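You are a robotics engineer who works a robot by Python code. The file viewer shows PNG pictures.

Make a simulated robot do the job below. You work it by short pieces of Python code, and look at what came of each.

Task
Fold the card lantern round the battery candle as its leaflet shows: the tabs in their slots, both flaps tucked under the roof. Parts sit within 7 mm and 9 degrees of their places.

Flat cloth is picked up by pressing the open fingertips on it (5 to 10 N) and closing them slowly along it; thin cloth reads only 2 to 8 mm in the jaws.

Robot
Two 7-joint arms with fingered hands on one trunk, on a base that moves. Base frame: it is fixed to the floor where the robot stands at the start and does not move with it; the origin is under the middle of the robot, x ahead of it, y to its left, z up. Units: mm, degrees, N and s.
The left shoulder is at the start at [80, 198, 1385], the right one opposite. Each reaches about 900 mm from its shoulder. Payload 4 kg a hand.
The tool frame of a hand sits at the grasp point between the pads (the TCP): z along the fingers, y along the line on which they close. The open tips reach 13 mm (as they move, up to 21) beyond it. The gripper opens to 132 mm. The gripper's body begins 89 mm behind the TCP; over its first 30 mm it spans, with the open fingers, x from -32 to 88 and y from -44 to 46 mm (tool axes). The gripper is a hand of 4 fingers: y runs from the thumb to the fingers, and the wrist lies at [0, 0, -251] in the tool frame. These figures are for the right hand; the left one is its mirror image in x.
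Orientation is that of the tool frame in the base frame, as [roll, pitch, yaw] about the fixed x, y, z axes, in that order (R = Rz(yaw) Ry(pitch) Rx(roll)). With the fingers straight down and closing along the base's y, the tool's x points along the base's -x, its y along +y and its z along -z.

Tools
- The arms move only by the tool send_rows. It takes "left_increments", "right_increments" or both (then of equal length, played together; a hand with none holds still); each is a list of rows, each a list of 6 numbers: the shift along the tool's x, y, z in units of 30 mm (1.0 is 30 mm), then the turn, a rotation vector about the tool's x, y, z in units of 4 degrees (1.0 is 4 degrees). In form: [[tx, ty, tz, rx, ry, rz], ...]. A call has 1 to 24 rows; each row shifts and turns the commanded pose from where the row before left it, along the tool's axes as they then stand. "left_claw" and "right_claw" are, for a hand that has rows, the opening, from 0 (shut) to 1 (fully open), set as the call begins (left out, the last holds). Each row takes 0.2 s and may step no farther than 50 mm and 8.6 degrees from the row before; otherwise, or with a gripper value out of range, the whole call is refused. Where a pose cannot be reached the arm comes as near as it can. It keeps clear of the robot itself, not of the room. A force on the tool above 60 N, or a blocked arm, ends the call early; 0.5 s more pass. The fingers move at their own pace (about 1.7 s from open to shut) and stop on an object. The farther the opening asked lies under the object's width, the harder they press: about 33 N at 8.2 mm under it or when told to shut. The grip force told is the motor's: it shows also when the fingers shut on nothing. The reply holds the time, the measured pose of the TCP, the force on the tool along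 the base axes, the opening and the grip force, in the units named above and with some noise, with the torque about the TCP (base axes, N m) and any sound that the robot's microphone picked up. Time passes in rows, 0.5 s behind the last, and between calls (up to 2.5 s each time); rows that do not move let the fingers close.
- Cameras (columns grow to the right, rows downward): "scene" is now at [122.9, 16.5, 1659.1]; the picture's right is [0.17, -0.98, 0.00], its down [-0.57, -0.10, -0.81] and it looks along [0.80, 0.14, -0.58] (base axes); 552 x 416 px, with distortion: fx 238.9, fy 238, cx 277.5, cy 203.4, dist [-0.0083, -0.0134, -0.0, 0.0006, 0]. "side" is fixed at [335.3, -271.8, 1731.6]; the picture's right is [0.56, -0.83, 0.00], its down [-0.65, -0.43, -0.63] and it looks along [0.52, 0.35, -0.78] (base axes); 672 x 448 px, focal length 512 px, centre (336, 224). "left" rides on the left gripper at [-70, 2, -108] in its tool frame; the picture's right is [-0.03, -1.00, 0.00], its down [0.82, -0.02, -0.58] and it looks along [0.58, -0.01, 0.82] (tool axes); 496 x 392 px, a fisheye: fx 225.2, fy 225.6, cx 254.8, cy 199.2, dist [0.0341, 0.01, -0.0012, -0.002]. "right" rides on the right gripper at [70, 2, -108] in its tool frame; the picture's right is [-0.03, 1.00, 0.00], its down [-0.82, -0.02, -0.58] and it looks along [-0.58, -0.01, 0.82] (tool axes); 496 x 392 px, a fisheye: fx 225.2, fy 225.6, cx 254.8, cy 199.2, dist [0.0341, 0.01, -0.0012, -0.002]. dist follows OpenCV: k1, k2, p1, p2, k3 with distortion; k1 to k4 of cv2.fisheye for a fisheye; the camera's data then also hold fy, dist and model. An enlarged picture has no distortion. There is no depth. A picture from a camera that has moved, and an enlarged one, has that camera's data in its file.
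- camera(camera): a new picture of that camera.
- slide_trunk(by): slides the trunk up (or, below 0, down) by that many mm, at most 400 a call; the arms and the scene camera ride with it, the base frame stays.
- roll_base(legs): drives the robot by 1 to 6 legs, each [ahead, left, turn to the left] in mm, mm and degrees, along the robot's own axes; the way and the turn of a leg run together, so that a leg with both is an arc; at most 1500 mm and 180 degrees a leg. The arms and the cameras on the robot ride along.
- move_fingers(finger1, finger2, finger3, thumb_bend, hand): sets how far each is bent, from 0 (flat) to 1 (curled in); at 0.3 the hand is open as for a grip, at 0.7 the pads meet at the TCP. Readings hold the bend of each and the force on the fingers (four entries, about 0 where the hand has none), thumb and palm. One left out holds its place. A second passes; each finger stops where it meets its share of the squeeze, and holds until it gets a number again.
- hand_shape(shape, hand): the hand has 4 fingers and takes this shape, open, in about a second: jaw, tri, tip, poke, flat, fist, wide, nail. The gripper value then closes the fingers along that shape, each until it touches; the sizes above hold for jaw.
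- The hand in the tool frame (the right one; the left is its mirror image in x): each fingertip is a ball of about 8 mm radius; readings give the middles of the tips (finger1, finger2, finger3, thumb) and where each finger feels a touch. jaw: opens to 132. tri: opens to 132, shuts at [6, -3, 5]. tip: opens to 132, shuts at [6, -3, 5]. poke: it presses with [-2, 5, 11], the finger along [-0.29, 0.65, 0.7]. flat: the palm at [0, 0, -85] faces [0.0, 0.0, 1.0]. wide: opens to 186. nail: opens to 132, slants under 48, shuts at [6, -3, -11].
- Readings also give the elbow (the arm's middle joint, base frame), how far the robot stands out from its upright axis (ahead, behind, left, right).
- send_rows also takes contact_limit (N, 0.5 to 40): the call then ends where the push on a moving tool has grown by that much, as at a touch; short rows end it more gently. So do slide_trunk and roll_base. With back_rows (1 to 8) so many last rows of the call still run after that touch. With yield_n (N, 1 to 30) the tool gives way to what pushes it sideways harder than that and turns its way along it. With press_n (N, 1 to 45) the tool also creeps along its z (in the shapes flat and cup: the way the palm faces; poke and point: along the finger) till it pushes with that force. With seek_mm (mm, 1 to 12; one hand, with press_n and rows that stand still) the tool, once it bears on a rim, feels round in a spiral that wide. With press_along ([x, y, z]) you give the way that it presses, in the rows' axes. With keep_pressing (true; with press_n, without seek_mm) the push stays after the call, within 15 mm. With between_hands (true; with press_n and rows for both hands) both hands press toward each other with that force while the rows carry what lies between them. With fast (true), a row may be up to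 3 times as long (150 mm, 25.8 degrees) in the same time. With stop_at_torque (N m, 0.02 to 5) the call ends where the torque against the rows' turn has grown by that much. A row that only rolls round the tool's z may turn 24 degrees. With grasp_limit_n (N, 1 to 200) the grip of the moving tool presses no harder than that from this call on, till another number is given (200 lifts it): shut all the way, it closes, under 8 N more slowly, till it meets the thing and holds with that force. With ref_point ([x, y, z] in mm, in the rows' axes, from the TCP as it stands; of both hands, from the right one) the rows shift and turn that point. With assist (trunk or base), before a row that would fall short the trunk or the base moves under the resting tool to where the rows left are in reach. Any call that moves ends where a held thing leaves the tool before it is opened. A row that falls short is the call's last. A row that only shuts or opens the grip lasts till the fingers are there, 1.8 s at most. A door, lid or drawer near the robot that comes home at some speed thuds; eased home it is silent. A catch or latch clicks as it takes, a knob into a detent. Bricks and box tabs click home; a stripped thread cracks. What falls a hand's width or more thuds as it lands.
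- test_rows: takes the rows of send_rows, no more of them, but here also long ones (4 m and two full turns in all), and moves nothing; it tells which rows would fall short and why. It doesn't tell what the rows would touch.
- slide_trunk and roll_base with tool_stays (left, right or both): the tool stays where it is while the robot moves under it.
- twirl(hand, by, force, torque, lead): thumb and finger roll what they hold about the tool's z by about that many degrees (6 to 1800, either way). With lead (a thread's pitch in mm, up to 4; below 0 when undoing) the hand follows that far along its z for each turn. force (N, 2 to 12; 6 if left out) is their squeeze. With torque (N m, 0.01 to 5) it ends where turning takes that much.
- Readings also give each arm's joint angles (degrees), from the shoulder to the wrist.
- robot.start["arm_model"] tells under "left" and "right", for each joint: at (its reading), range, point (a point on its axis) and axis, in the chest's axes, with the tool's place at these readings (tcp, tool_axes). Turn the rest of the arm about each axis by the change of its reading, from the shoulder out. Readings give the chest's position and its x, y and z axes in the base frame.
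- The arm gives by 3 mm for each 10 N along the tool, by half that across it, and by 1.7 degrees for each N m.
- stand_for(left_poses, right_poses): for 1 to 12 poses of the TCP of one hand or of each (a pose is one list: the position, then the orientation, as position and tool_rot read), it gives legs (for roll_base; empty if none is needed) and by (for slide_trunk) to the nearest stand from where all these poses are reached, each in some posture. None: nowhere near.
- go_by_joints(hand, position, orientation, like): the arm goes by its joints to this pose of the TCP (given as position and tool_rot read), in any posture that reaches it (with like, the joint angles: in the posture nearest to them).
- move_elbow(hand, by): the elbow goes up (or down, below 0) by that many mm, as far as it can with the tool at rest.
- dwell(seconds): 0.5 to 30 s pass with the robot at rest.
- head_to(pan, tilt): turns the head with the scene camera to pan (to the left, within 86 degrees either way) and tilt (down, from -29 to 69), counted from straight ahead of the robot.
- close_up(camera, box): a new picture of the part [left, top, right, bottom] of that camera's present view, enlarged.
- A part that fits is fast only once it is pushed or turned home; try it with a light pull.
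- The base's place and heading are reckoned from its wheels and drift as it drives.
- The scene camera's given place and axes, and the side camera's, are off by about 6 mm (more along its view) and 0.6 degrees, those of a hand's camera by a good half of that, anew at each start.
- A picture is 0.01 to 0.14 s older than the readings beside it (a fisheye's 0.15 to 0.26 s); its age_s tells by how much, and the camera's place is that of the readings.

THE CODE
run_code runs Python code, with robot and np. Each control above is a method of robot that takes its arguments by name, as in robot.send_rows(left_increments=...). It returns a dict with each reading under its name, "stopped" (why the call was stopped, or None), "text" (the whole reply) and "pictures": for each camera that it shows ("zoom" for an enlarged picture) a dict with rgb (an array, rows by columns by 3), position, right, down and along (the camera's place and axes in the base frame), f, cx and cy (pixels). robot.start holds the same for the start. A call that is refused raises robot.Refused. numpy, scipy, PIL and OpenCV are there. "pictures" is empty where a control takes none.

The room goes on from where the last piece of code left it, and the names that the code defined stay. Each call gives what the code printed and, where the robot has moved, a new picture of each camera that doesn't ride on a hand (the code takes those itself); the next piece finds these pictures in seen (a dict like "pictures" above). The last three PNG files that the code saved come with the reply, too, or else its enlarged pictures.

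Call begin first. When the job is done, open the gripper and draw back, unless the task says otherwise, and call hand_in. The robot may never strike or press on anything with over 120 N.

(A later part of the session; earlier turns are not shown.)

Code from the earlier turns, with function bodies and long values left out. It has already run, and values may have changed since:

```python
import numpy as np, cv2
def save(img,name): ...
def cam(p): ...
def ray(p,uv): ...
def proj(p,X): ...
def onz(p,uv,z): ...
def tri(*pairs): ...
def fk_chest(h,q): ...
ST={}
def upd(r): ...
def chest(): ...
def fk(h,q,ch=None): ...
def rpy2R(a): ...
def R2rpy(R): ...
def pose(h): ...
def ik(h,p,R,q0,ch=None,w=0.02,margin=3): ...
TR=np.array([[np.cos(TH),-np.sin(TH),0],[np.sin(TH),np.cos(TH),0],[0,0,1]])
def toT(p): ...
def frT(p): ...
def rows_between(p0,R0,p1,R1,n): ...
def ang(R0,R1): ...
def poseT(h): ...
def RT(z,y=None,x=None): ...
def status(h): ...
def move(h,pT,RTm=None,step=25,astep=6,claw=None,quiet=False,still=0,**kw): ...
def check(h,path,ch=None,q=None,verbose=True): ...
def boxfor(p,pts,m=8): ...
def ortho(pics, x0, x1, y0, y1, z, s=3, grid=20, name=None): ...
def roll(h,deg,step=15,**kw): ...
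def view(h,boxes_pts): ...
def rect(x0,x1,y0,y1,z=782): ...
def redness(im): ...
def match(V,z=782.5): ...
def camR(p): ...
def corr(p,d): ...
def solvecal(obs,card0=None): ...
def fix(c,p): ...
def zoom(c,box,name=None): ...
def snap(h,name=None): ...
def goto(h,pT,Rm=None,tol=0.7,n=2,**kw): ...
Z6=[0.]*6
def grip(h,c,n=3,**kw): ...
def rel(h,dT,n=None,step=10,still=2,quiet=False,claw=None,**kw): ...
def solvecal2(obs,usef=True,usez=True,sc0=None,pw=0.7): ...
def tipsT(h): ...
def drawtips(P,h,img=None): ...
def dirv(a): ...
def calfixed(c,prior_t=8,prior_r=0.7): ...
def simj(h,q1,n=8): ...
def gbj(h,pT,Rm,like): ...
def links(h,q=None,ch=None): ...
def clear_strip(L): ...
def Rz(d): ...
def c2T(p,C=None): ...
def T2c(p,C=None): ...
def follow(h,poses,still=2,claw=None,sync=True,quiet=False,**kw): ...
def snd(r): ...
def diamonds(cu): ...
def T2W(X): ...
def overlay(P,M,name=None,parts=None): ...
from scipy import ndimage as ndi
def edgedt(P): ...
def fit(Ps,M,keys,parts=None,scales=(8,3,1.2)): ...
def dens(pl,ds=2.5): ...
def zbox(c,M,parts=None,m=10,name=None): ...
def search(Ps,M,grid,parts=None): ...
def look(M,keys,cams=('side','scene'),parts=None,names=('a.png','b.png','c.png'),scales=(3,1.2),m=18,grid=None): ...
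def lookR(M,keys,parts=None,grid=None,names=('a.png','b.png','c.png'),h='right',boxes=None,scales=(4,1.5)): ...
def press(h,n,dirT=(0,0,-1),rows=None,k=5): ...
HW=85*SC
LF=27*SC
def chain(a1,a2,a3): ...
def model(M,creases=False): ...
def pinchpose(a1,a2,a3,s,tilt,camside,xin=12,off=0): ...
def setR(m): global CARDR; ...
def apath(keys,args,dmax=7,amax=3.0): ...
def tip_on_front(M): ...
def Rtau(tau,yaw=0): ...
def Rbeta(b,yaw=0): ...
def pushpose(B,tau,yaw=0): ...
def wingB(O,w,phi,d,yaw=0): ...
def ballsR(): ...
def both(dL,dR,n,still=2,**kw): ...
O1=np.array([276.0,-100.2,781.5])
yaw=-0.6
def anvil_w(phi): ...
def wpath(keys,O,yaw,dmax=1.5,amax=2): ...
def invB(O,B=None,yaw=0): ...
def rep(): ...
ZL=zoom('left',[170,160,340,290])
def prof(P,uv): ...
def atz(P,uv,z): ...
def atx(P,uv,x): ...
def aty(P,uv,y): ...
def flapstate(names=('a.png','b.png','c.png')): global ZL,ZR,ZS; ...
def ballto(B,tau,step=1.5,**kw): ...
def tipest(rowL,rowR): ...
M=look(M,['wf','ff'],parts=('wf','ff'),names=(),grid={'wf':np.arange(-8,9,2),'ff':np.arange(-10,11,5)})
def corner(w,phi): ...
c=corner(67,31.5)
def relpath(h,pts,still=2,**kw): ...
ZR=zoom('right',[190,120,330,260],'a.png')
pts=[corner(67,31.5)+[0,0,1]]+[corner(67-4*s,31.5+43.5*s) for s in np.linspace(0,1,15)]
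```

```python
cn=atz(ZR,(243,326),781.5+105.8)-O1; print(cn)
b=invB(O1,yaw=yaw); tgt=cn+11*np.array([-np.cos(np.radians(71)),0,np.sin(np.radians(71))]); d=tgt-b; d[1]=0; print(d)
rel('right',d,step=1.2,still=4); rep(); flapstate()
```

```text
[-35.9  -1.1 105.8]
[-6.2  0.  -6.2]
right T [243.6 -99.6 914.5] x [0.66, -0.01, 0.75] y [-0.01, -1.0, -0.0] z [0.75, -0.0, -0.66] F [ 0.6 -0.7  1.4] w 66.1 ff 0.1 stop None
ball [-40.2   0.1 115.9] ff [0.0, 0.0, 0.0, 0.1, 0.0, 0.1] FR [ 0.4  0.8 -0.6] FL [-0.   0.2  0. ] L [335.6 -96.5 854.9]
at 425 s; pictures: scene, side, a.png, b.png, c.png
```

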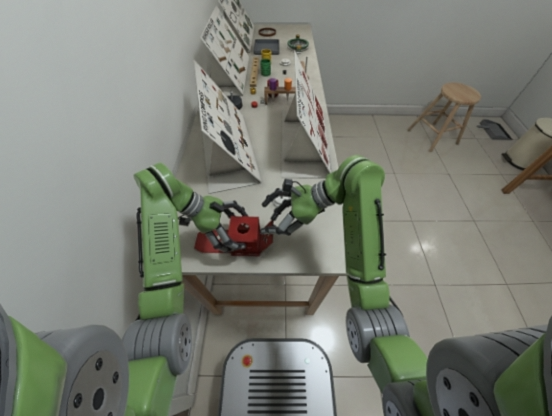

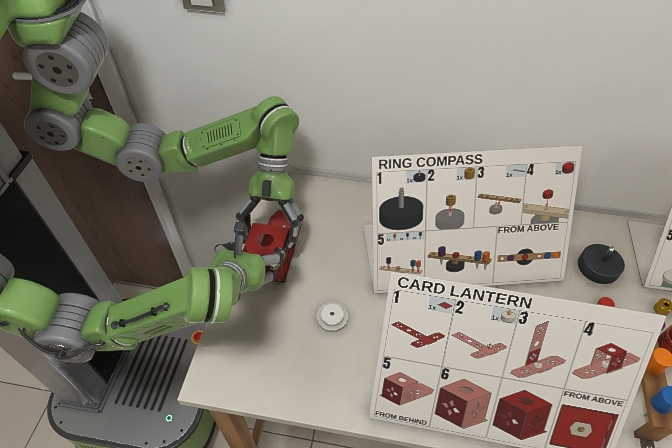

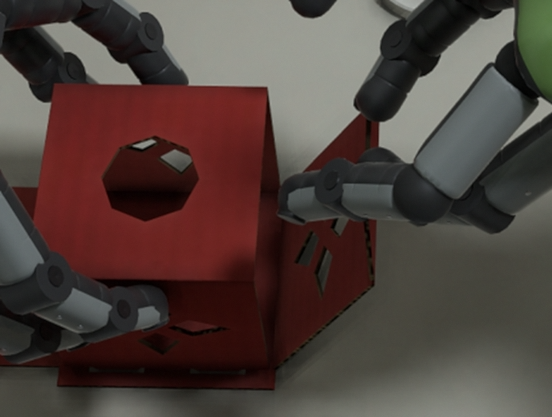

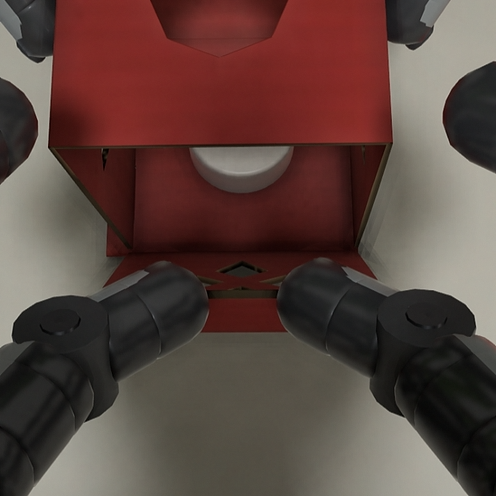

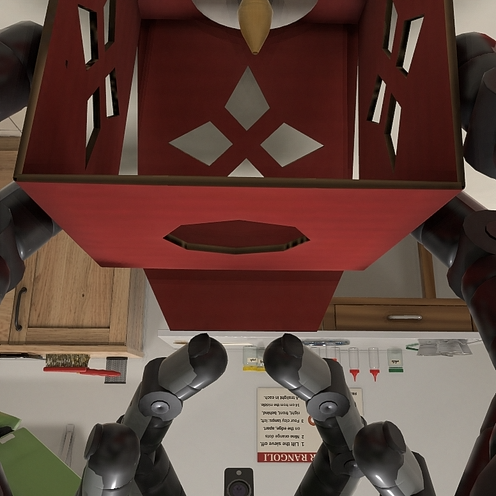

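```python
def el(a): return np.array([np.cos(np.radians(a)),0,-np.sin(np.radians(a))])
rel('right',14*el(75),step=1,still=2,contact_limit=10); rep(); flapstate()
```

```text
right T [246.1 -98.9 899.6] x [0.66, -0.01, 0.75] y [-0.01, -1.0, -0.0] z [0.75, -0.0, -0.66] F [-0.3  0.6  0.1] w 66.1 ff 0.1 stop None
ball [-38.1   2.  101.1] ff [0.1, 0.0, 0.0, 0.0, 0.1, 0.1] FR [ 0.5 -0.2  0. ] FL [-0.4  0.6  0.1] L [335.6 -96.5 854.9]
at 429 s; pictures: scene, side, a.png, b.png, c.png
```

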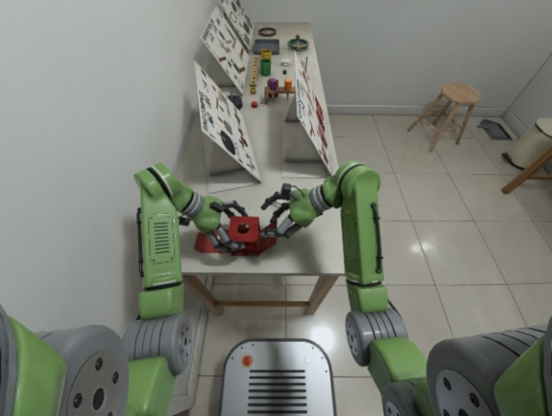

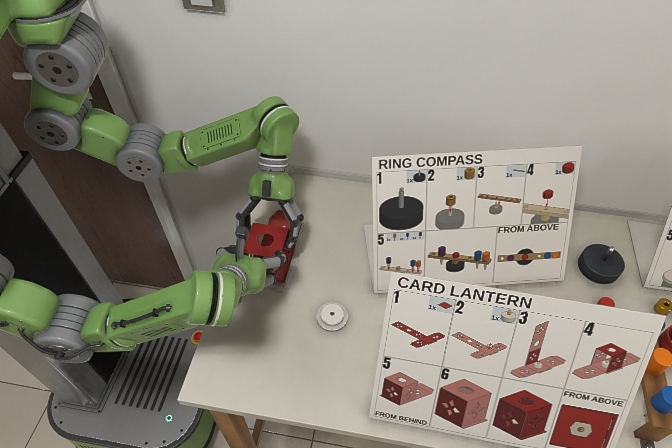

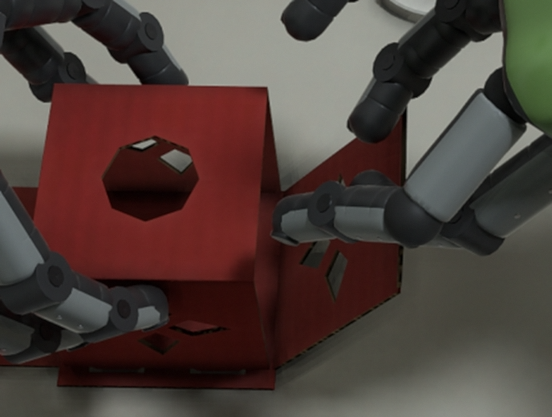

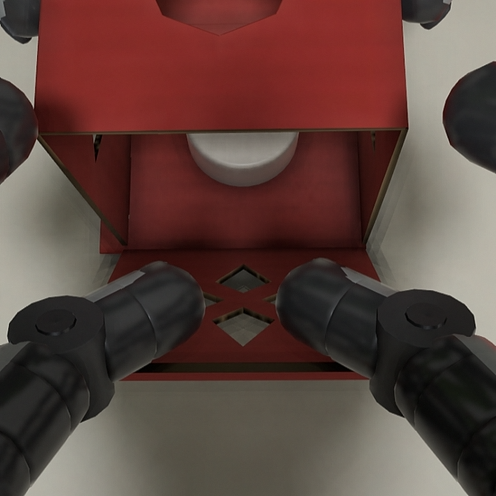

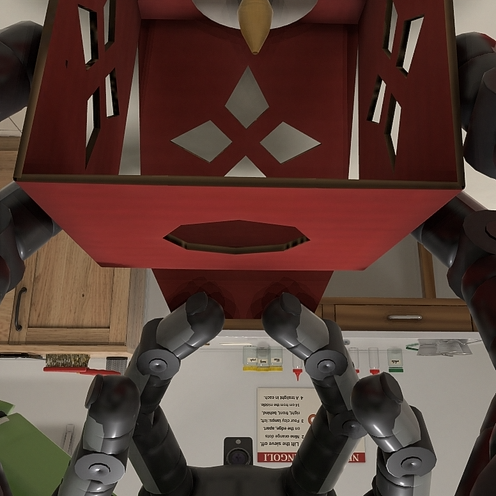

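```python
rel('right',[0,0,22],step=3,still=0,quiet=True)
ballto([-80,0,122],42,step=5,still=4); rep()
M.update(wf=54,ff=31)
M=look(M,['wf','ff'],parts=('wf','ff'),names=(),grid={'wf':np.arange(-8,9,2),'ff':np.arange(-10,11,5)})
ZS=zoom('scene',[225,200,315,270]); overlay(ZS,M,'a.png'); ZR=zoom('right',[190,120,330,260],'b.png'); print(corner(M['wf'],M['ff']))
```

```text
ball [-79.4  -0.4 121.9] ff [0.0, 0.1, 0.0, 0.0, 0.1, 0.1] FR [0.2 0.5 0.7] FL [-0.5 -0.2  0.4] L [335.5 -96.5 855. ]
{'wf': 58.7, 'ff': 32.5} inl 0.50
[-45.5   0.  101.6]
at 434 s; pictures: scene, side, a.png, b.png
```

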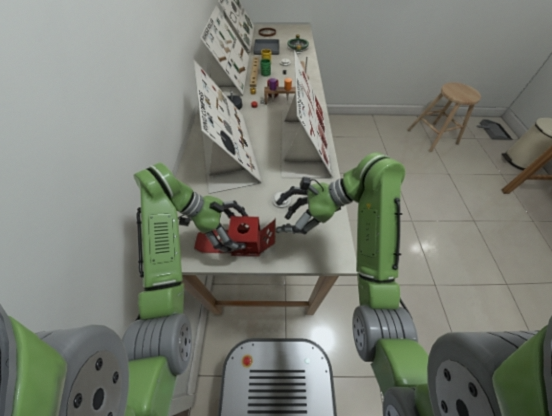

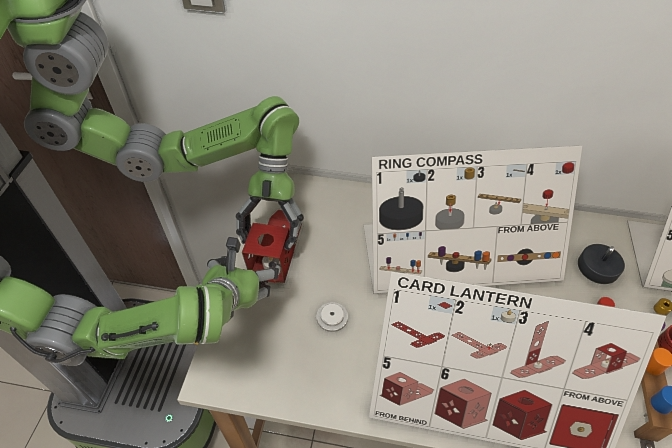

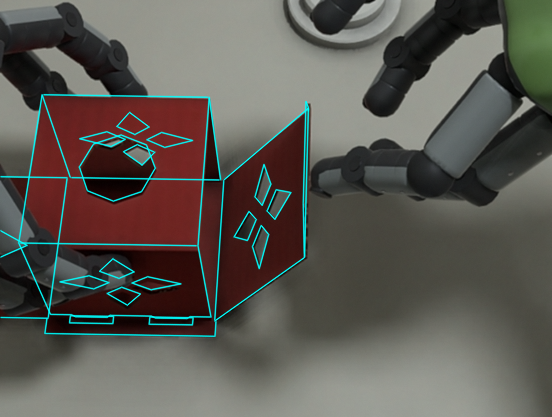

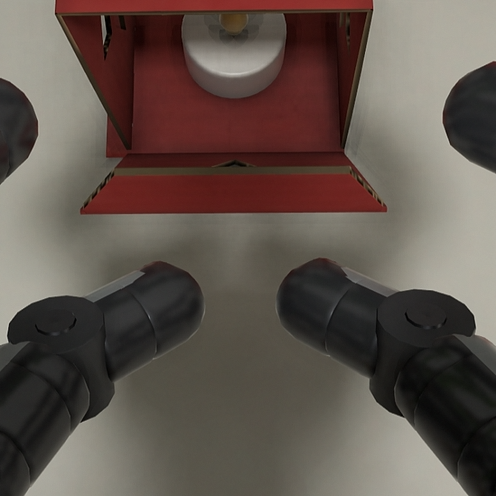

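```python
cn=atz(ZR,(236,175),781.5+101.3)-O1; print(cn)
tgt=cn-8.5*el(50)-2.5*el(62); tgt[1]=0; print(tgt)
ballto(tgt-8*el(62),42,step=4); ballto(tgt,42,step=1.5,still=4); rep(); flapstate()
```

```text
[-47.4  -1.2 101.3]
[-54.1   0.  110. ]
ball [-55.7   1.  109.4] ff [0.0, 0.1, 0.0, 0.1, 0.0, 0.1] FR [0.2 0.2 0.3] FL [-0.1  0.4  0.2] L [335.6 -96.5 855. ]
at 438 s; pictures: scene, side, a.png, b.png, c.png
```

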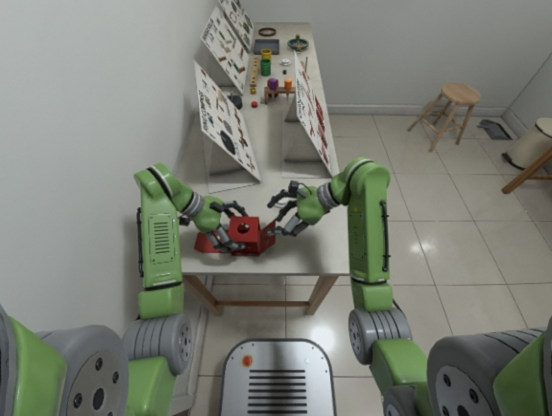

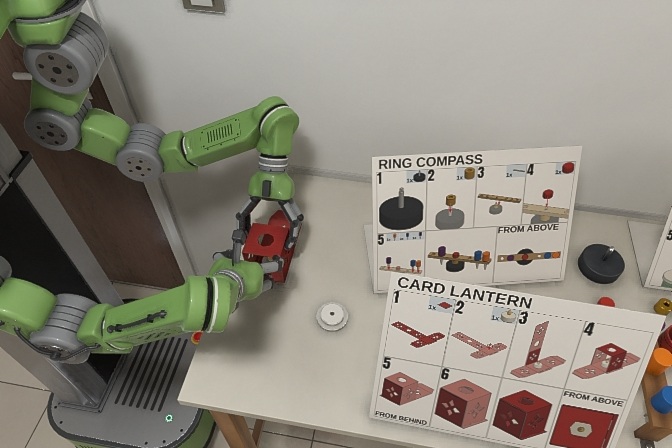

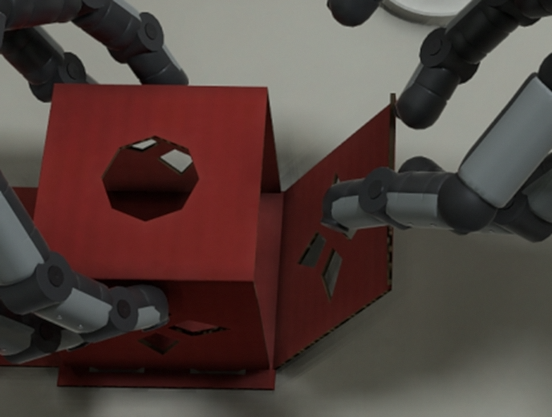

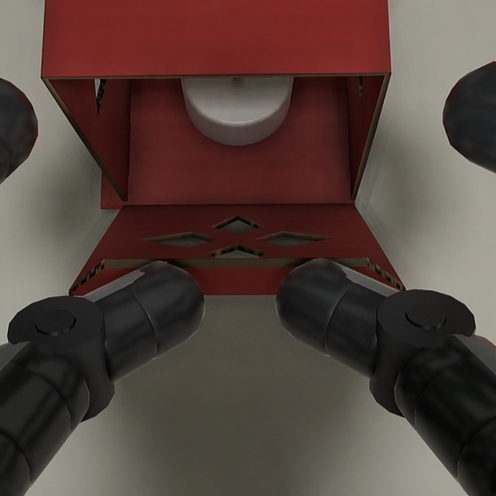

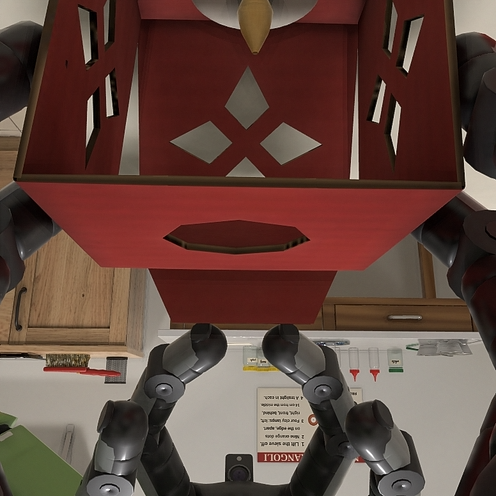

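```python
def band(Z,c0=232,c1=250,r0=150,r1=400):
    s=Z['rgb'][r0:r1,c0:c1].astype(float).mean(1); g=s[:,1]/(s[:,0]+1); bl=s[:,2]/(s[:,0]+1)
    m=(g>0.62)&(g<0.93)&(bl<0.75*g+0.12)&(bl<0.68)
    lab,n=ndi.label(m); return [(int(np.where(lab==i+1)[0][0]+r0),int(np.where(lab==i+1)[0][-1]+r0)) for i in range(n) if (lab==i+1).sum()>=2]
print(band(ZR))
strip=[]
def stepR(d,step=1):
    r=rel('right',d,step=step,still=3,quiet=True,contact_limit=10); Z=zoom('right',[190,120,330,260]); strip.append(Z['rgb'][150:400,150:340])
    print('ball',invB(O1,yaw=yaw),'ff',ST['right_finger forces'][1:3],'F',np.array(ST['right_force'])@TR,band(Z)); return Z
stepR([2.2,0,0]); 
for i in range(3): stepR(2.5*el(62))
save(np.hstack(strip),'a.png')
```

```text
[(219, 220), (247, 250), (258, 266)]
ball [-53.    1.2 108.3] ff [0.0, 0.0] F [-0.1  0.2  0.4] [(225, 226), (254, 257), (269, 276)]
ball [-52.5  -1.  107.4] ff [0.1, 0.0] F [-0.5 -0.9 -0.4] [(224, 225), (249, 257)]
ball [-50.8   0.2 106.1] ff [0.0, 0.0] F [-0.1  0.6  0.1] [(232, 233), (240, 248)]
ball [-49.3   1.2 102.8] ff [0.0, 0.1] F [-0.1 -0.6  0.5] [(238, 246)]
at 444 s; pictures: scene, side, a.png
```

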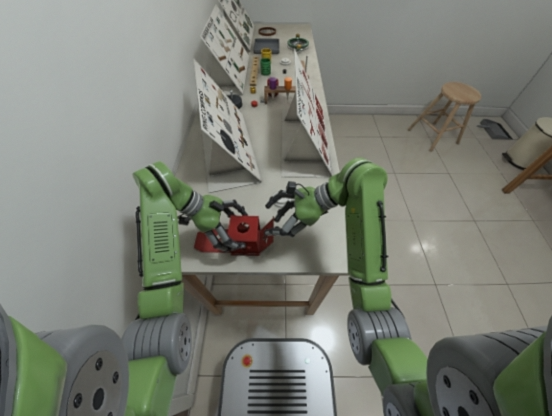

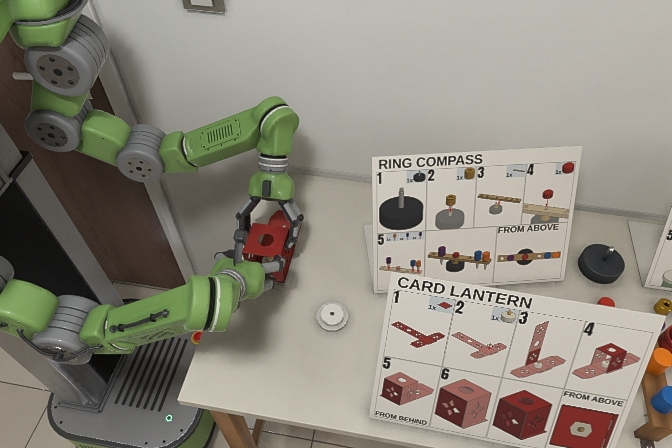

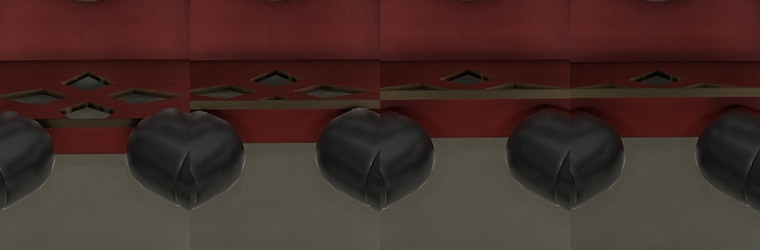

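```python
ballto([-85,0,125],42,step=6); ballto([-85,0,165],42,step=10)
def Rgro(tau,side,yaw=0): t=np.radians(tau); return Rz(yaw)@RT([np.cos(t),0,-np.sin(t)],x=[0,side,0])
print(ST['right_joint angles'])
for side in (1,-1):
    check('right',[(O1+[-85,0,165],Rgro(45,side)),(O1+[-60,0,135],Rgro(70,side)),(O1+[-41,0,86],Rgro(75,side))])
```

```text
[2.2, -16.9, 63.3, 82.7, 122.9, -156.3, 97.6]
[ 191. -100.  946.] err 0.0 [   2.  -16.   61.   83.  124. -161.    9.] elbow [ 23. 162. 964.] wrist [  13. -100. 1124.]
[ 216. -100.  916.] err 0.0 [ -16.  -21.   81.   65.   93. -161.    9.] elbow [  56.  161. 1008.] wrist [ 130. -100. 1153.]
[ 235. -100.  868.] err 0.0 [ -22.  -15.   67.   70.   81. -155.    5.] elbow [ 67. 159. 981.] wrist [ 170. -100. 1110.]
[ 191. -100.  946.] err 0.0 [   2.  -29.   84.   64.  108. -146.  169.] elbow [  24.  183. 1005.] wrist [  13. -100. 1124.]
[ 216. -100.  916.] err 11.2 [ -15.  -29.   92.   56.   77. -143.  169.] elbow [  50.  178. 1028.] wrist [ 124.  -97. 1144.]
[ 235. -100.  868.] err 0.0 [ -22.  -25.   87.   52.   67. -138.  169.] elbow [  62.  173. 1020.] wrist [ 170. -100. 1110.]
at 447 s; pictures: scene, side
```

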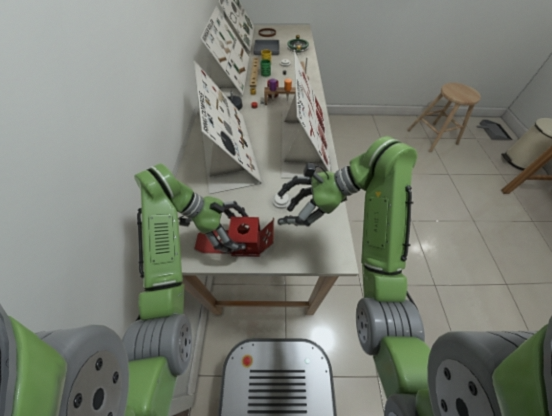

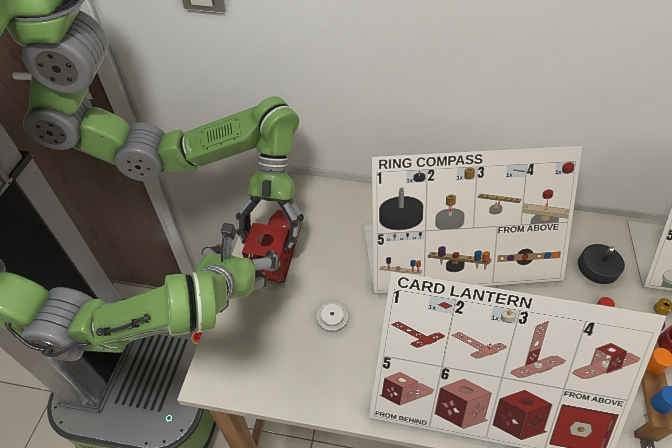

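```python
r=upd(robot.slide_trunk(by=22,tool_stays='both')); snd(r); status('left'); print(toT(ST['chest position']),ST['left_joint angles'])
grip('right',0,n=6,grasp_limit_n=20)
move('right',O1+[-85,0,155],Rgro(45,1,yaw),quiet=True)
def gpose(G,tau):
    R=Rgro(tau,1,yaw); return O1+Rz(yaw)@np.array(G,float)-5*R[:,2],R
def gto(G,tau,step=3,**kw):
    p,R=gpose(G,tau); r=move('right',p,R,step=step,astep=3,quiet=True,**kw); snd(r); return r
M=look(M,['wf','ff'],parts=('wf','ff'),names=(),grid={'wf':np.arange(-4,7,2)})
t=lambda a:np.array([-np.cos(np.radians(a)),0,np.sin(np.radians(a))])
tip=HW*t(M['wf'])+LF*t(M['wf']+M['ff'])+[-1.5,0,0]; print(tip)
gto(tip-25*el(70),72,step=6,still=4); status('right'); print(ST['right_joint angles'])
snap('right','a.png'); ZR=zoom('right',[190,130,330,270],'b.png'); zoom('scene',[225,195,315,265],'c.png');
```

```text
left T [335.7 -96.4 855. ] x [-0.82, 0.01, 0.57] y [0.0, 1.0, -0.01] z [-0.57, -0.0, -0.82] F [ 0.5  0.8 -0.9] w 77.6 ff 6.1 stop None
[ 224.8  338.7 1232.5] [9.2, -28.3, 71.1, 68.8, 157.8, 147.3, -54.6]
right T [200.6 -99.3 962.7] x [0.67, -0.01, 0.74] y [-0.01, -1.0, -0.0] z [0.74, -0.01, -0.67] F [-0.2  0.1  0.4] w 0.0 ff 20.2 stop None
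[0.0, 0.1, 0.1, 0.0, 0.0, 0.0] [[18.0, 6.6, 3.7], [-18.3, 5.3, 4.5], [-18.2, -5.0, 5.5], [18.7, -1.8, 4.1]]
{'wf': 61.8, 'ff': 31.2} inl 0.55
[-41.    0.  103.9]
right T [225.  -99.9 915.3] x [0.01, 1.0, 0.0] y [0.95, -0.01, 0.31] z [0.31, -0.0, -0.95] F [ 0.8 -0.   0.4] w 0.0 ff 19.8 stop None
[-18.7, -14.3, 61.7, 77.5, 90.7, -161.3, 10.8]
at 458 s; pictures: scene, side, a.png, b.png, c.png
```

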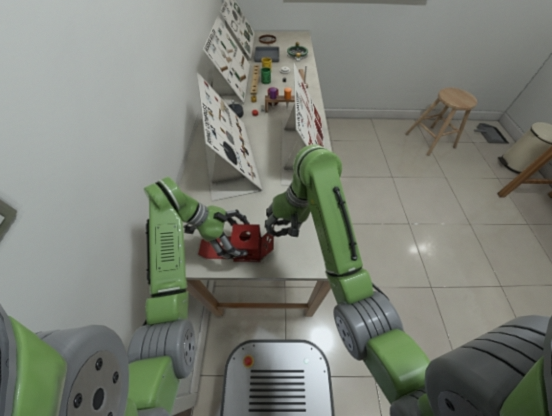

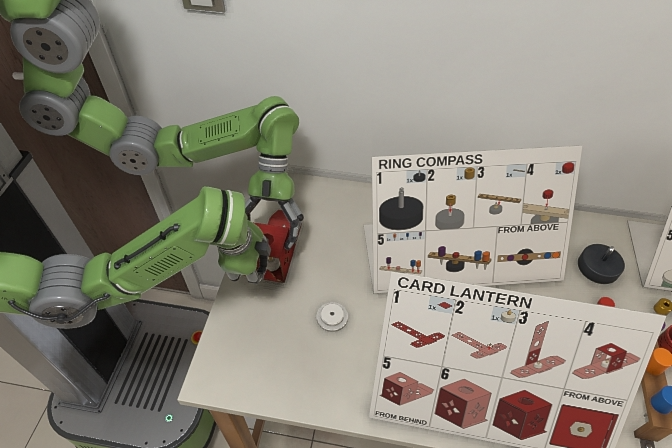

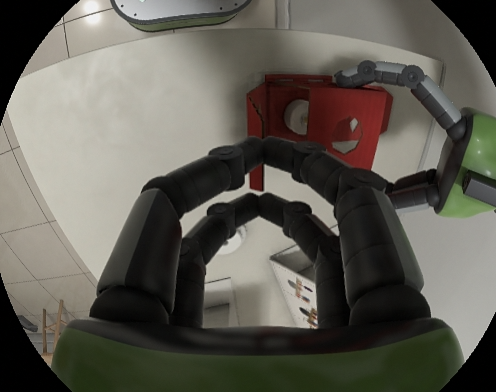

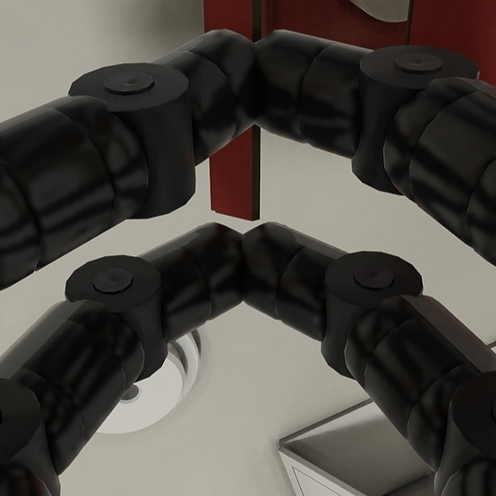

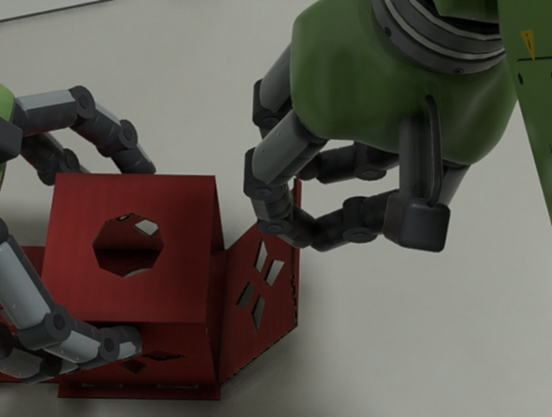

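```python
grip('right',0.06,n=3); grip('right',0,n=5,grasp_limit_n=8)
def gball(): return invB(O1,tipsT('right').mean(0),yaw)
def rep2():
    r=upd(robot.dwell(seconds=0.6)); snd(r); g=gball(); print('groove',g,'r %.1f'%np.hypot(g[0],g[2]),'ff',ST['right_finger forces'],'FR',np.array(ST['right_force'])@TR,'w',ST['right_gripper_width'])
def prof_pics():
    global ZR,ZS,ZL
    ZR=zoom('right',[195,60,345,230],'a.png'); ZS=zoom('scene',[225,195,315,265],'b.png')
rel('right',18*el(70)+[0.5,0,0],step=2,still=1,contact_limit=6); rep2()
rel('right',14*el(69),step=1,still=2,contact_limit=12); rep2(); prof_pics()
```

```text
right T [224.9 -99.9 915.4] x [0.01, 1.0, -0.0] y [0.95, -0.01, 0.31] z [0.31, -0.01, -0.95] F [-0.2  0.1 -0.5] w 7.1 ff 0.1 stop None
[0.1, 0.0, 0.0, 0.0, 0.0, 0.1] [[18.2, 12.0, 4.9], [-18.5, 12.4, 4.8], [-17.4, -12.1, 6.4], [18.3, -12.1, 4.9]]
right T [225.  -99.9 915.4] x [0.01, 1.0, -0.0] y [0.95, -0.01, 0.31] z [0.31, -0.01, -0.95] F [ 0.5 -0.4 -1.1] w 0.0 ff 8.2 stop None
[0.1, 0.1, 0.0, 0.0, 0.1, 0.1] [[18.5, 6.1, 4.3], [-17.8, 6.4, 4.4], [-18.1, -5.6, 5.3], [19.0, -4.8, 5.2]]
right T [ 230.6 -100.1  897.6] x [0.01, 1.0, -0.0] y [0.95, -0.01, 0.31] z [0.31, -0.0, -0.95] F [ 0.5 -0.  -0.3] w 0.0 ff 8.1 stop None
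groove [-43.    1.1 111.8] r 119.8 ff [0.0, 0.0, 0.1, 0.1, 0.0, 0.0] FR [ 0.4 -0.3 -0.3] w 0.0
right T [236.5 -99.7 885.3] x [0.01, 1.0, -0.0] y [0.95, -0.01, 0.31] z [0.31, -0.01, -0.95] F [-0.7 -0.9  2.3] w 0.0 ff 4.6 stop None
groove [-38.2   0.7  99.8] r 106.9 ff [0.0, 0.0, 0.1, 0.0, 0.0, 0.0] FR [-0.8  0.5  1.1] w 0.0
at 468 s; pictures: scene, side, a.png, b.png
```

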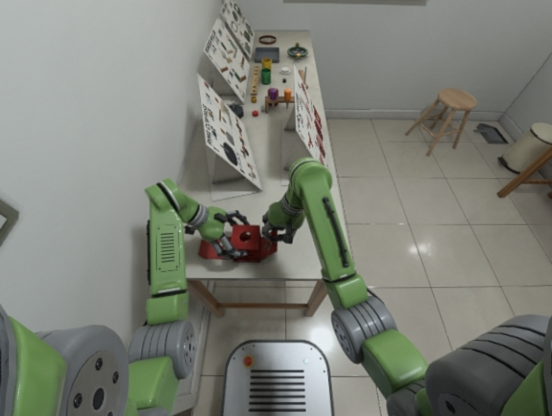

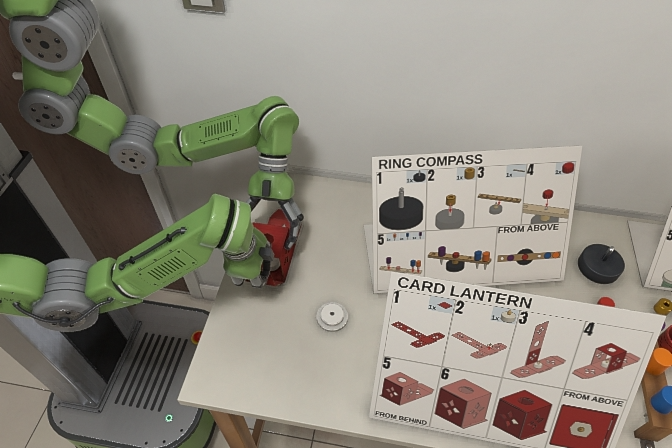

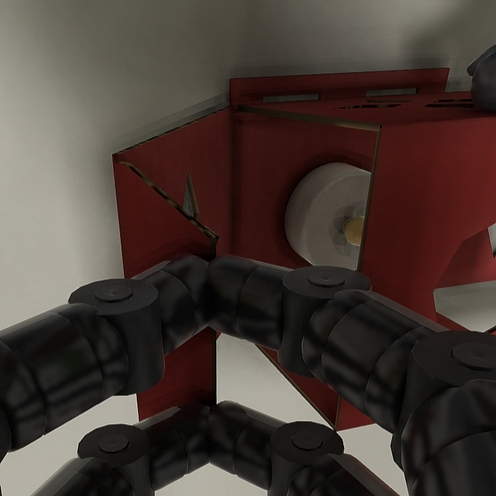

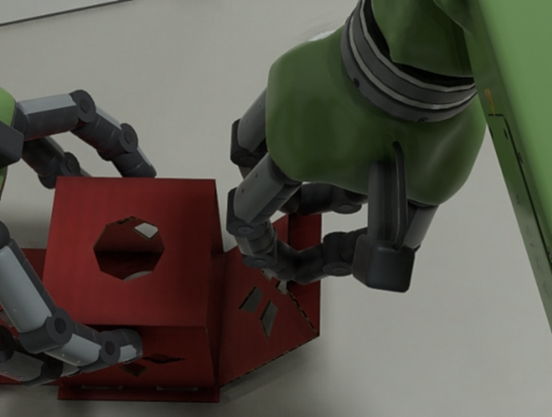

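```python
def rootw(Z,uv,O=None):
    O=O1 if O is None else O
    o,d=prof(Z,uv); o=o-O; a=d[0]**2+d[2]**2; b=o[0]*d[0]+o[2]*d[2]; c=o[0]**2+o[2]**2-HW**2
    s=(-b-np.sqrt(max(0,b*b-a*c)))/a; q=o+s*d; return q,np.degrees(np.arctan2(q[2],-q[0]))
print(rootw(ZR,(114,156)))
rel('right',10*el(69),step=1,still=2,contact_limit=12); rep2(); prof_pics()
```

```text
(array([-49.8,  38.8,  71. ]), np.float64(54.920605592170425))
right T [238.9 -99.4 875.7] x [0.01, 1.0, -0.0] y [0.95, -0.01, 0.31] z [0.31, -0.01, -0.95] F [-0.1  0.4  1.5] w 0.0 ff 8.2 stop None
groove [-35.8   0.9  90.3] r 97.2 ff [0.0, 0.0, 0.1, 0.0, 0.0, 0.0] FR [-1.2 -0.   1.3] w 0.0
at 472 s; pictures: scene, side, a.png, b.png
```

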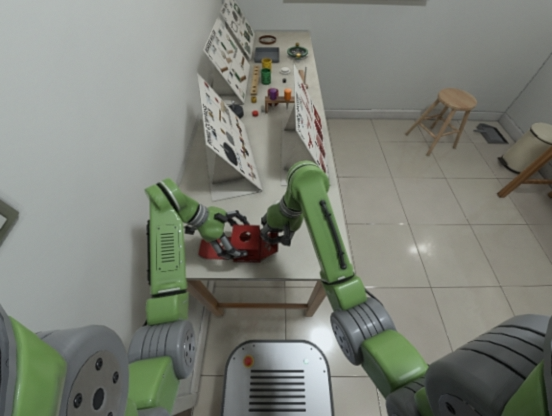

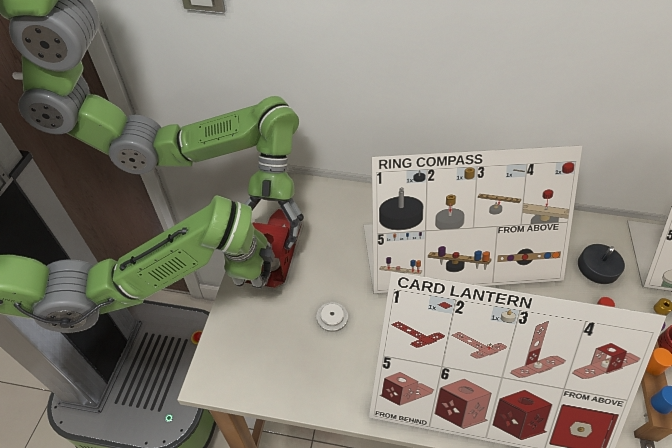

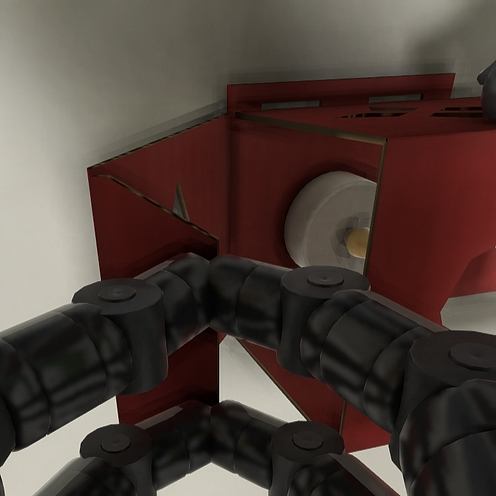

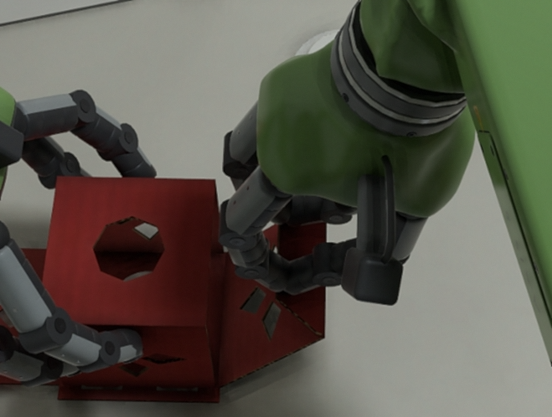

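```python
def flapang(Z,uvroot,uvtip,O=None):
    O=O1 if O is None else O
    q,w=rootw(Z,uvroot,O); o,d=prof(Z,uvtip); o=o-O-q
    a=d[0]**2+d[2]**2; b=o[0]*d[0]+o[2]*d[2]; c=o[0]**2+o[2]**2-LF**2
    out=[]
    for sg in(-1,1):
        s=(-b+sg*np.sqrt(max(0,b*b-a*c)))/a; v=o+s*d; out.append((round(np.degrees(np.arctan2(v[2],-v[0]))%360-w,1),round(v[1]+q[1],1)))
    s=(26.2-q[1]-o[1]-(q[1]-39.3)*0+ (q[1]-39.3))/d[1]; v=o+s*d
    print('w %.1f'%w,'root y %.1f'%q[1],'phi,y options',out,' by y: phi %.1f len %.1f'%(np.degrees(np.arctan2(v[2],-v[0]))%360-w,np.hypot(v[0],v[2])))
flapang(ZR,(89,168),(218,242))
g=gball(); r_=np.hypot(g[0],g[2])
for off in (6,8,10): print(off,np.degrees(np.arccos(((r_-off)**2-HW**2-LF**2)/(2*HW*LF))))
```

```text
w 53.1 root y 40.6 phi,y options [(np.float64(89.2), np.float64(27.5)), (np.float64(127.6), np.float64(21.6))]  by y: phi 89.3 len 27.5
6 89.587346290028
8 93.91725891379481
10 98.17276828590205
at 472 s; pictures: none, as the robot has not moved
```

```python
rel('right',8.5*el(67),step=1,still=2,contact_limit=12); rep2(); prof_pics()
```

```text
right T [244.7 -99.9 868.6] x [0.01, 1.0, 0.0] y [0.95, -0.01, 0.31] z [0.31, -0.0, -0.95] F [-0.  -0.3  1.7] w 0.0 ff 7.8 stop None
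groove [-30.1   0.5  83.2] r 88.5 ff [0.0, 0.0, 0.0, 0.1, 0.0, 0.1] FR [-1.1 -0.3  0.7] w 0.0
at 475 s; pictures: scene, side, a.png, b.png
```

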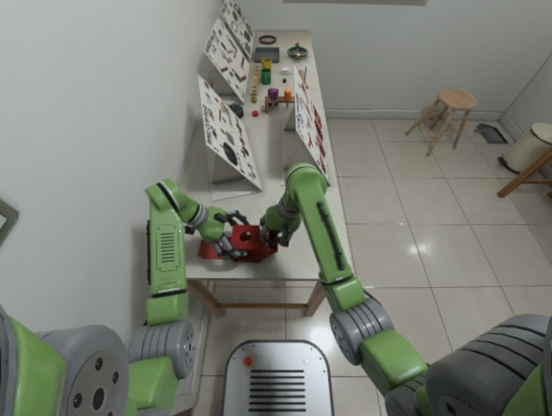

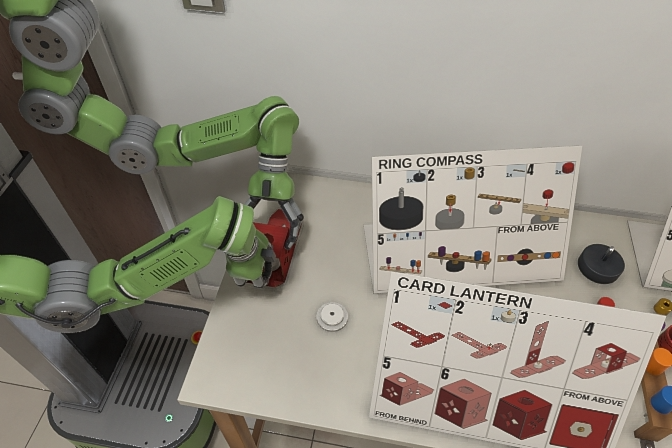

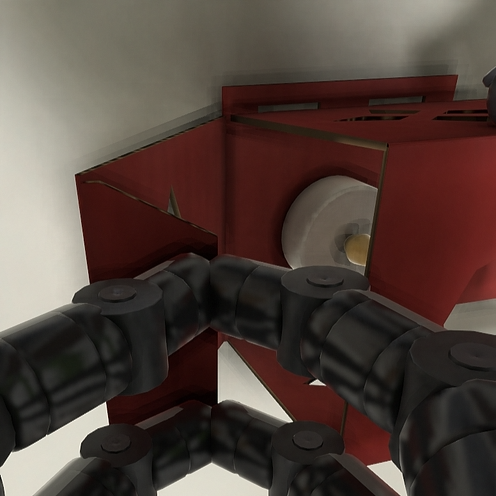

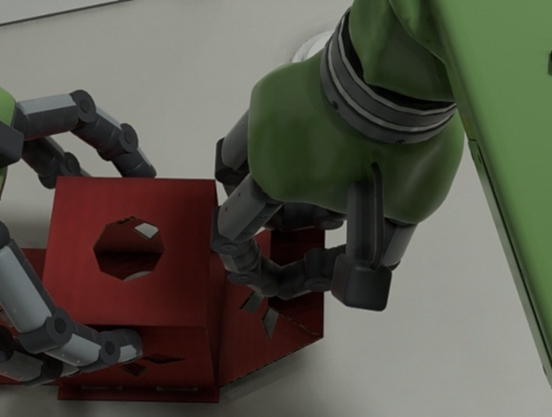

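```python
flapang(ZR,(76,175),(218,236))
rel('right',-32*el(70),step=2,still=3); rep2(); prof_pics()
M.update(wf=57,ff=75); M=look(M,['wf','ff'],parts=('wf','ff'),names=('c.png',),grid={'wf':np.arange(-6,7,2),'ff':np.arange(-10,11,5)})
```

```text
w 53.3 root y 40.0 phi,y options [(np.float64(99.7), np.float64(28.6)), (np.float64(116.7), np.float64(26.0))]  by y: phi 110.9 len 27.3
right T [ 232.5 -100.1  897.7] x [0.01, 1.0, -0.0] y [0.95, -0.01, 0.31] z [0.31, -0.01, -0.95] F [-0.1 -0.5  0.1] w 0.0 ff 8.0 stop None
groove [-42.2   0.1 112.3] r 120.0 ff [0.0, 0.0, 0.0, 0.0, 0.0, 0.1] FR [-0.2 -0.8  0.7] w 0.0
{'wf': 58.5, 'ff': 144.7} inl 0.33
at 479 s; pictures: scene, side, a.png, b.png, c.png
```

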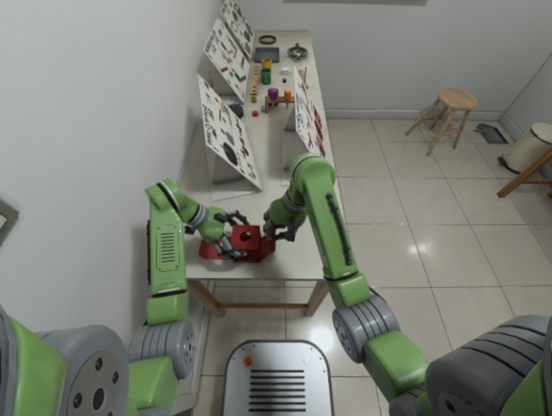

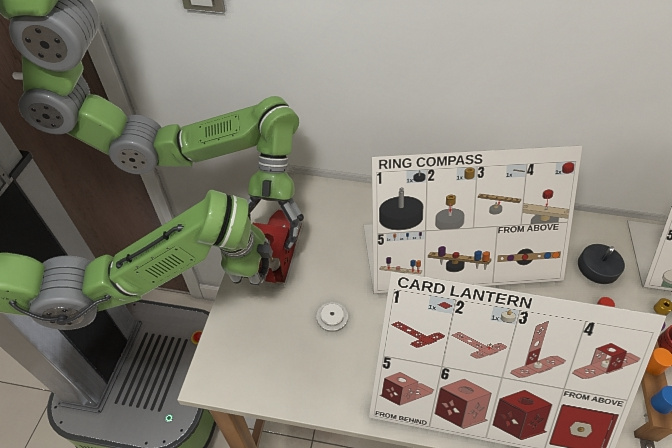

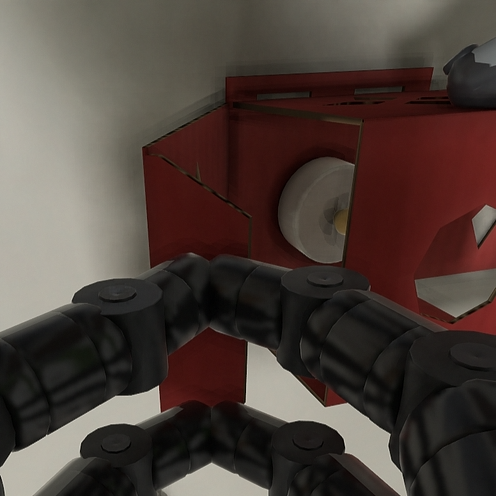

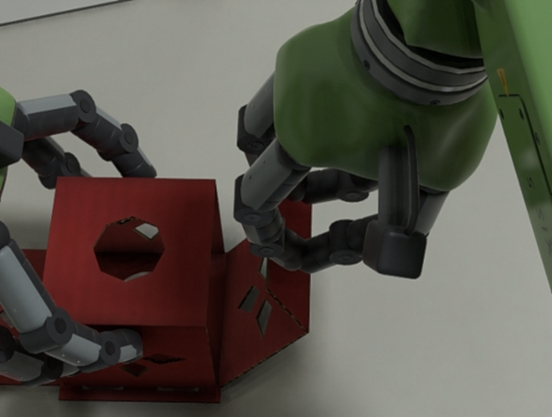

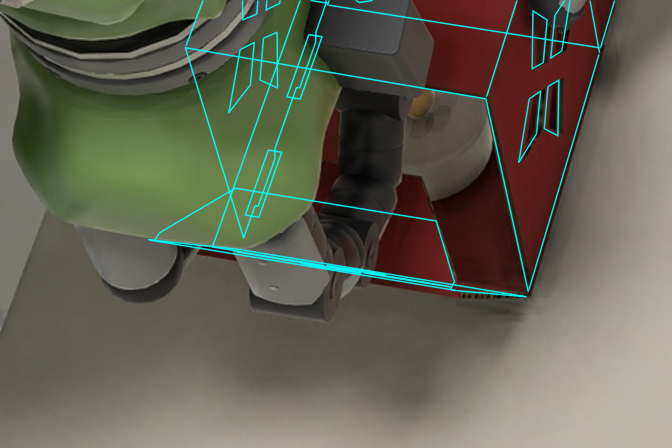

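```python
flapang(ZR,(144,148),(249,217))
print('roof corners',atz(ZR,(363,121),781.5+89.7)-O1,atz(ZR,(330,405),781.5+89.7)-O1,'hinge',atz(ZR,(226,104),782.5)-O1)
def tn(a): a=np.radians(a); return np.array([-np.cos(a),0,np.sin(a)]),np.array([-np.sin(a),0,-np.cos(a)])
def vgeom(w,lift=0,phi=106,d=14,s=22,rb=10):
    tw,nw=tn(w); tf,nf=tn(w+phi); root=HW*tw
    I=root+d*tf+rb*nf+lift*tw; Q=root-s*tw+rb*nw+lift*tw
    v=I-Q; return (I+Q)/2,90-np.degrees(np.arctan2(v[2],v[0])),np.linalg.norm(v),I,Q
for w,l in((50,12),(70,12),(70,0),(76,0),(78,0)): print(w,l,vgeom(w,l))
check('right',[gpose(*vgeom(w,l)[:2]) for w,l in((48,12),(70,12),(70,0),(77,0))]);
```

```text
w 58.0 root y 38.9 phi,y options [(np.float64(75.9), np.float64(25.7)), (np.float64(124.9), np.float64(19.1))]  by y: phi 75.0 len 27.7
roof corners [ 2.4 42.8 89.7] [  2.4 -36.1  89.7] hinge [ 0.4 38.1  1. ]
50 12 (array([-55.8,   0. ,  71.4]), np.float64(3.365840000251424), np.float64(38.176475492843984), array([-54.7,   0. ,  90.4]), array([-57. ,   0. ,  52.3]))
70 12 (array([-28.1,   0. ,  86.2]), np.float64(23.36584000025141), np.float64(38.176475492844), array([-20.5,   0. , 103.7]), array([-35.6,   0. ,  68.7]))
70 0 (array([-24. ,   0. ,  74.9]), np.float64(23.36584000025141), np.float64(38.176475492843984), array([-16.4,   0. ,  92.4]), array([-31.5,   0. ,  57.4]))
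76 0 (array([-16.,   0.,  77.]), np.float64(29.365840000251424), np.float64(38.17647549284399), array([-6.6,  0. , 93.6]), array([-25.4,   0. ,  60.4]))
78 0 (array([-13.3,   0. ,  77.5]), np.float64(31.36584000025141), np.float64(38.17647549284399), array([-3.4,  0. , 93.8]), array([-23.2,   0. ,  61.2]))
[ 213. -100.  851.] err 0.0 [  10.   -7.   28.   58.  130. -124.  -59.] elbow [ 15. 190. 953.] wrist [-39. -97. 857.]
[ 243. -100.  870.] err 0.0 [   2.  -16.   39.   76.  106. -117.  -44.] elbow [ 26. 209. 961.] wrist [ 13. -97. 969.]
[ 247. -100.  858.] err 0.0 [   2.  -16.   37.   75.  105. -115.  -46.] elbow [ 27. 210. 959.] wrist [ 17. -97. 958.]
[ 257. -100.  861.] err 0.0 [  -2.  -17.   40.   78.   98. -115.  -41.] elbow [ 30. 208. 963.] wrist [ 40. -98. 988.]
at 479 s; pictures: none, as the robot has not moved
```

```python
O1=O1+[0.6,0,0]
rel('left',[0,-3.5,0],step=0.7)
gto([-80,0,115],60,step=6,claw=0.168); gto([-72,0,88],23.4,step=5); 
G,tau,_,_,_=vgeom(70,12)
gto(G+[-25,0,0],tau,step=4,still=2); print(ST['right_fingertips'])
gto(G,tau,step=1.5,still=3,contact_limit=6)
def IQ():
    T=(tipsT('right')-O1)@Rz(yaw); print('I',T[[0,1]].mean(0),'Q',T[[2,3]].mean(0),'ff',ST['right_finger forces'],'F',np.array(ST['right_force'])@TR)
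upd(robot.dwell(seconds=0.5)); IQ()
snap('right','c.png'); prof_pics()
```

```text
left T [337.3 -99.3 855.6] x [-0.82, 0.01, 0.57] y [0.0, 1.0, -0.01] z [-0.57, -0.0, -0.82] F [-0.1 -0.6  0.4] w 77.6 ff 6.1 stop None
[[18.0, 19.1, 5.2], [-17.9, 18.5, 4.7], [-18.0, -18.7, 4.6], [18.8, -18.7, 4.8]]
I [-19.5  -1.2 102.8] Q [-34.5  -0.7  68.5] ff [0.1, 0.0, 0.0, 0.0, 0.0, 0.0] F [0.2 0.5 0.2]
at 493 s; pictures: scene, side, c.png, a.png, b.png
```

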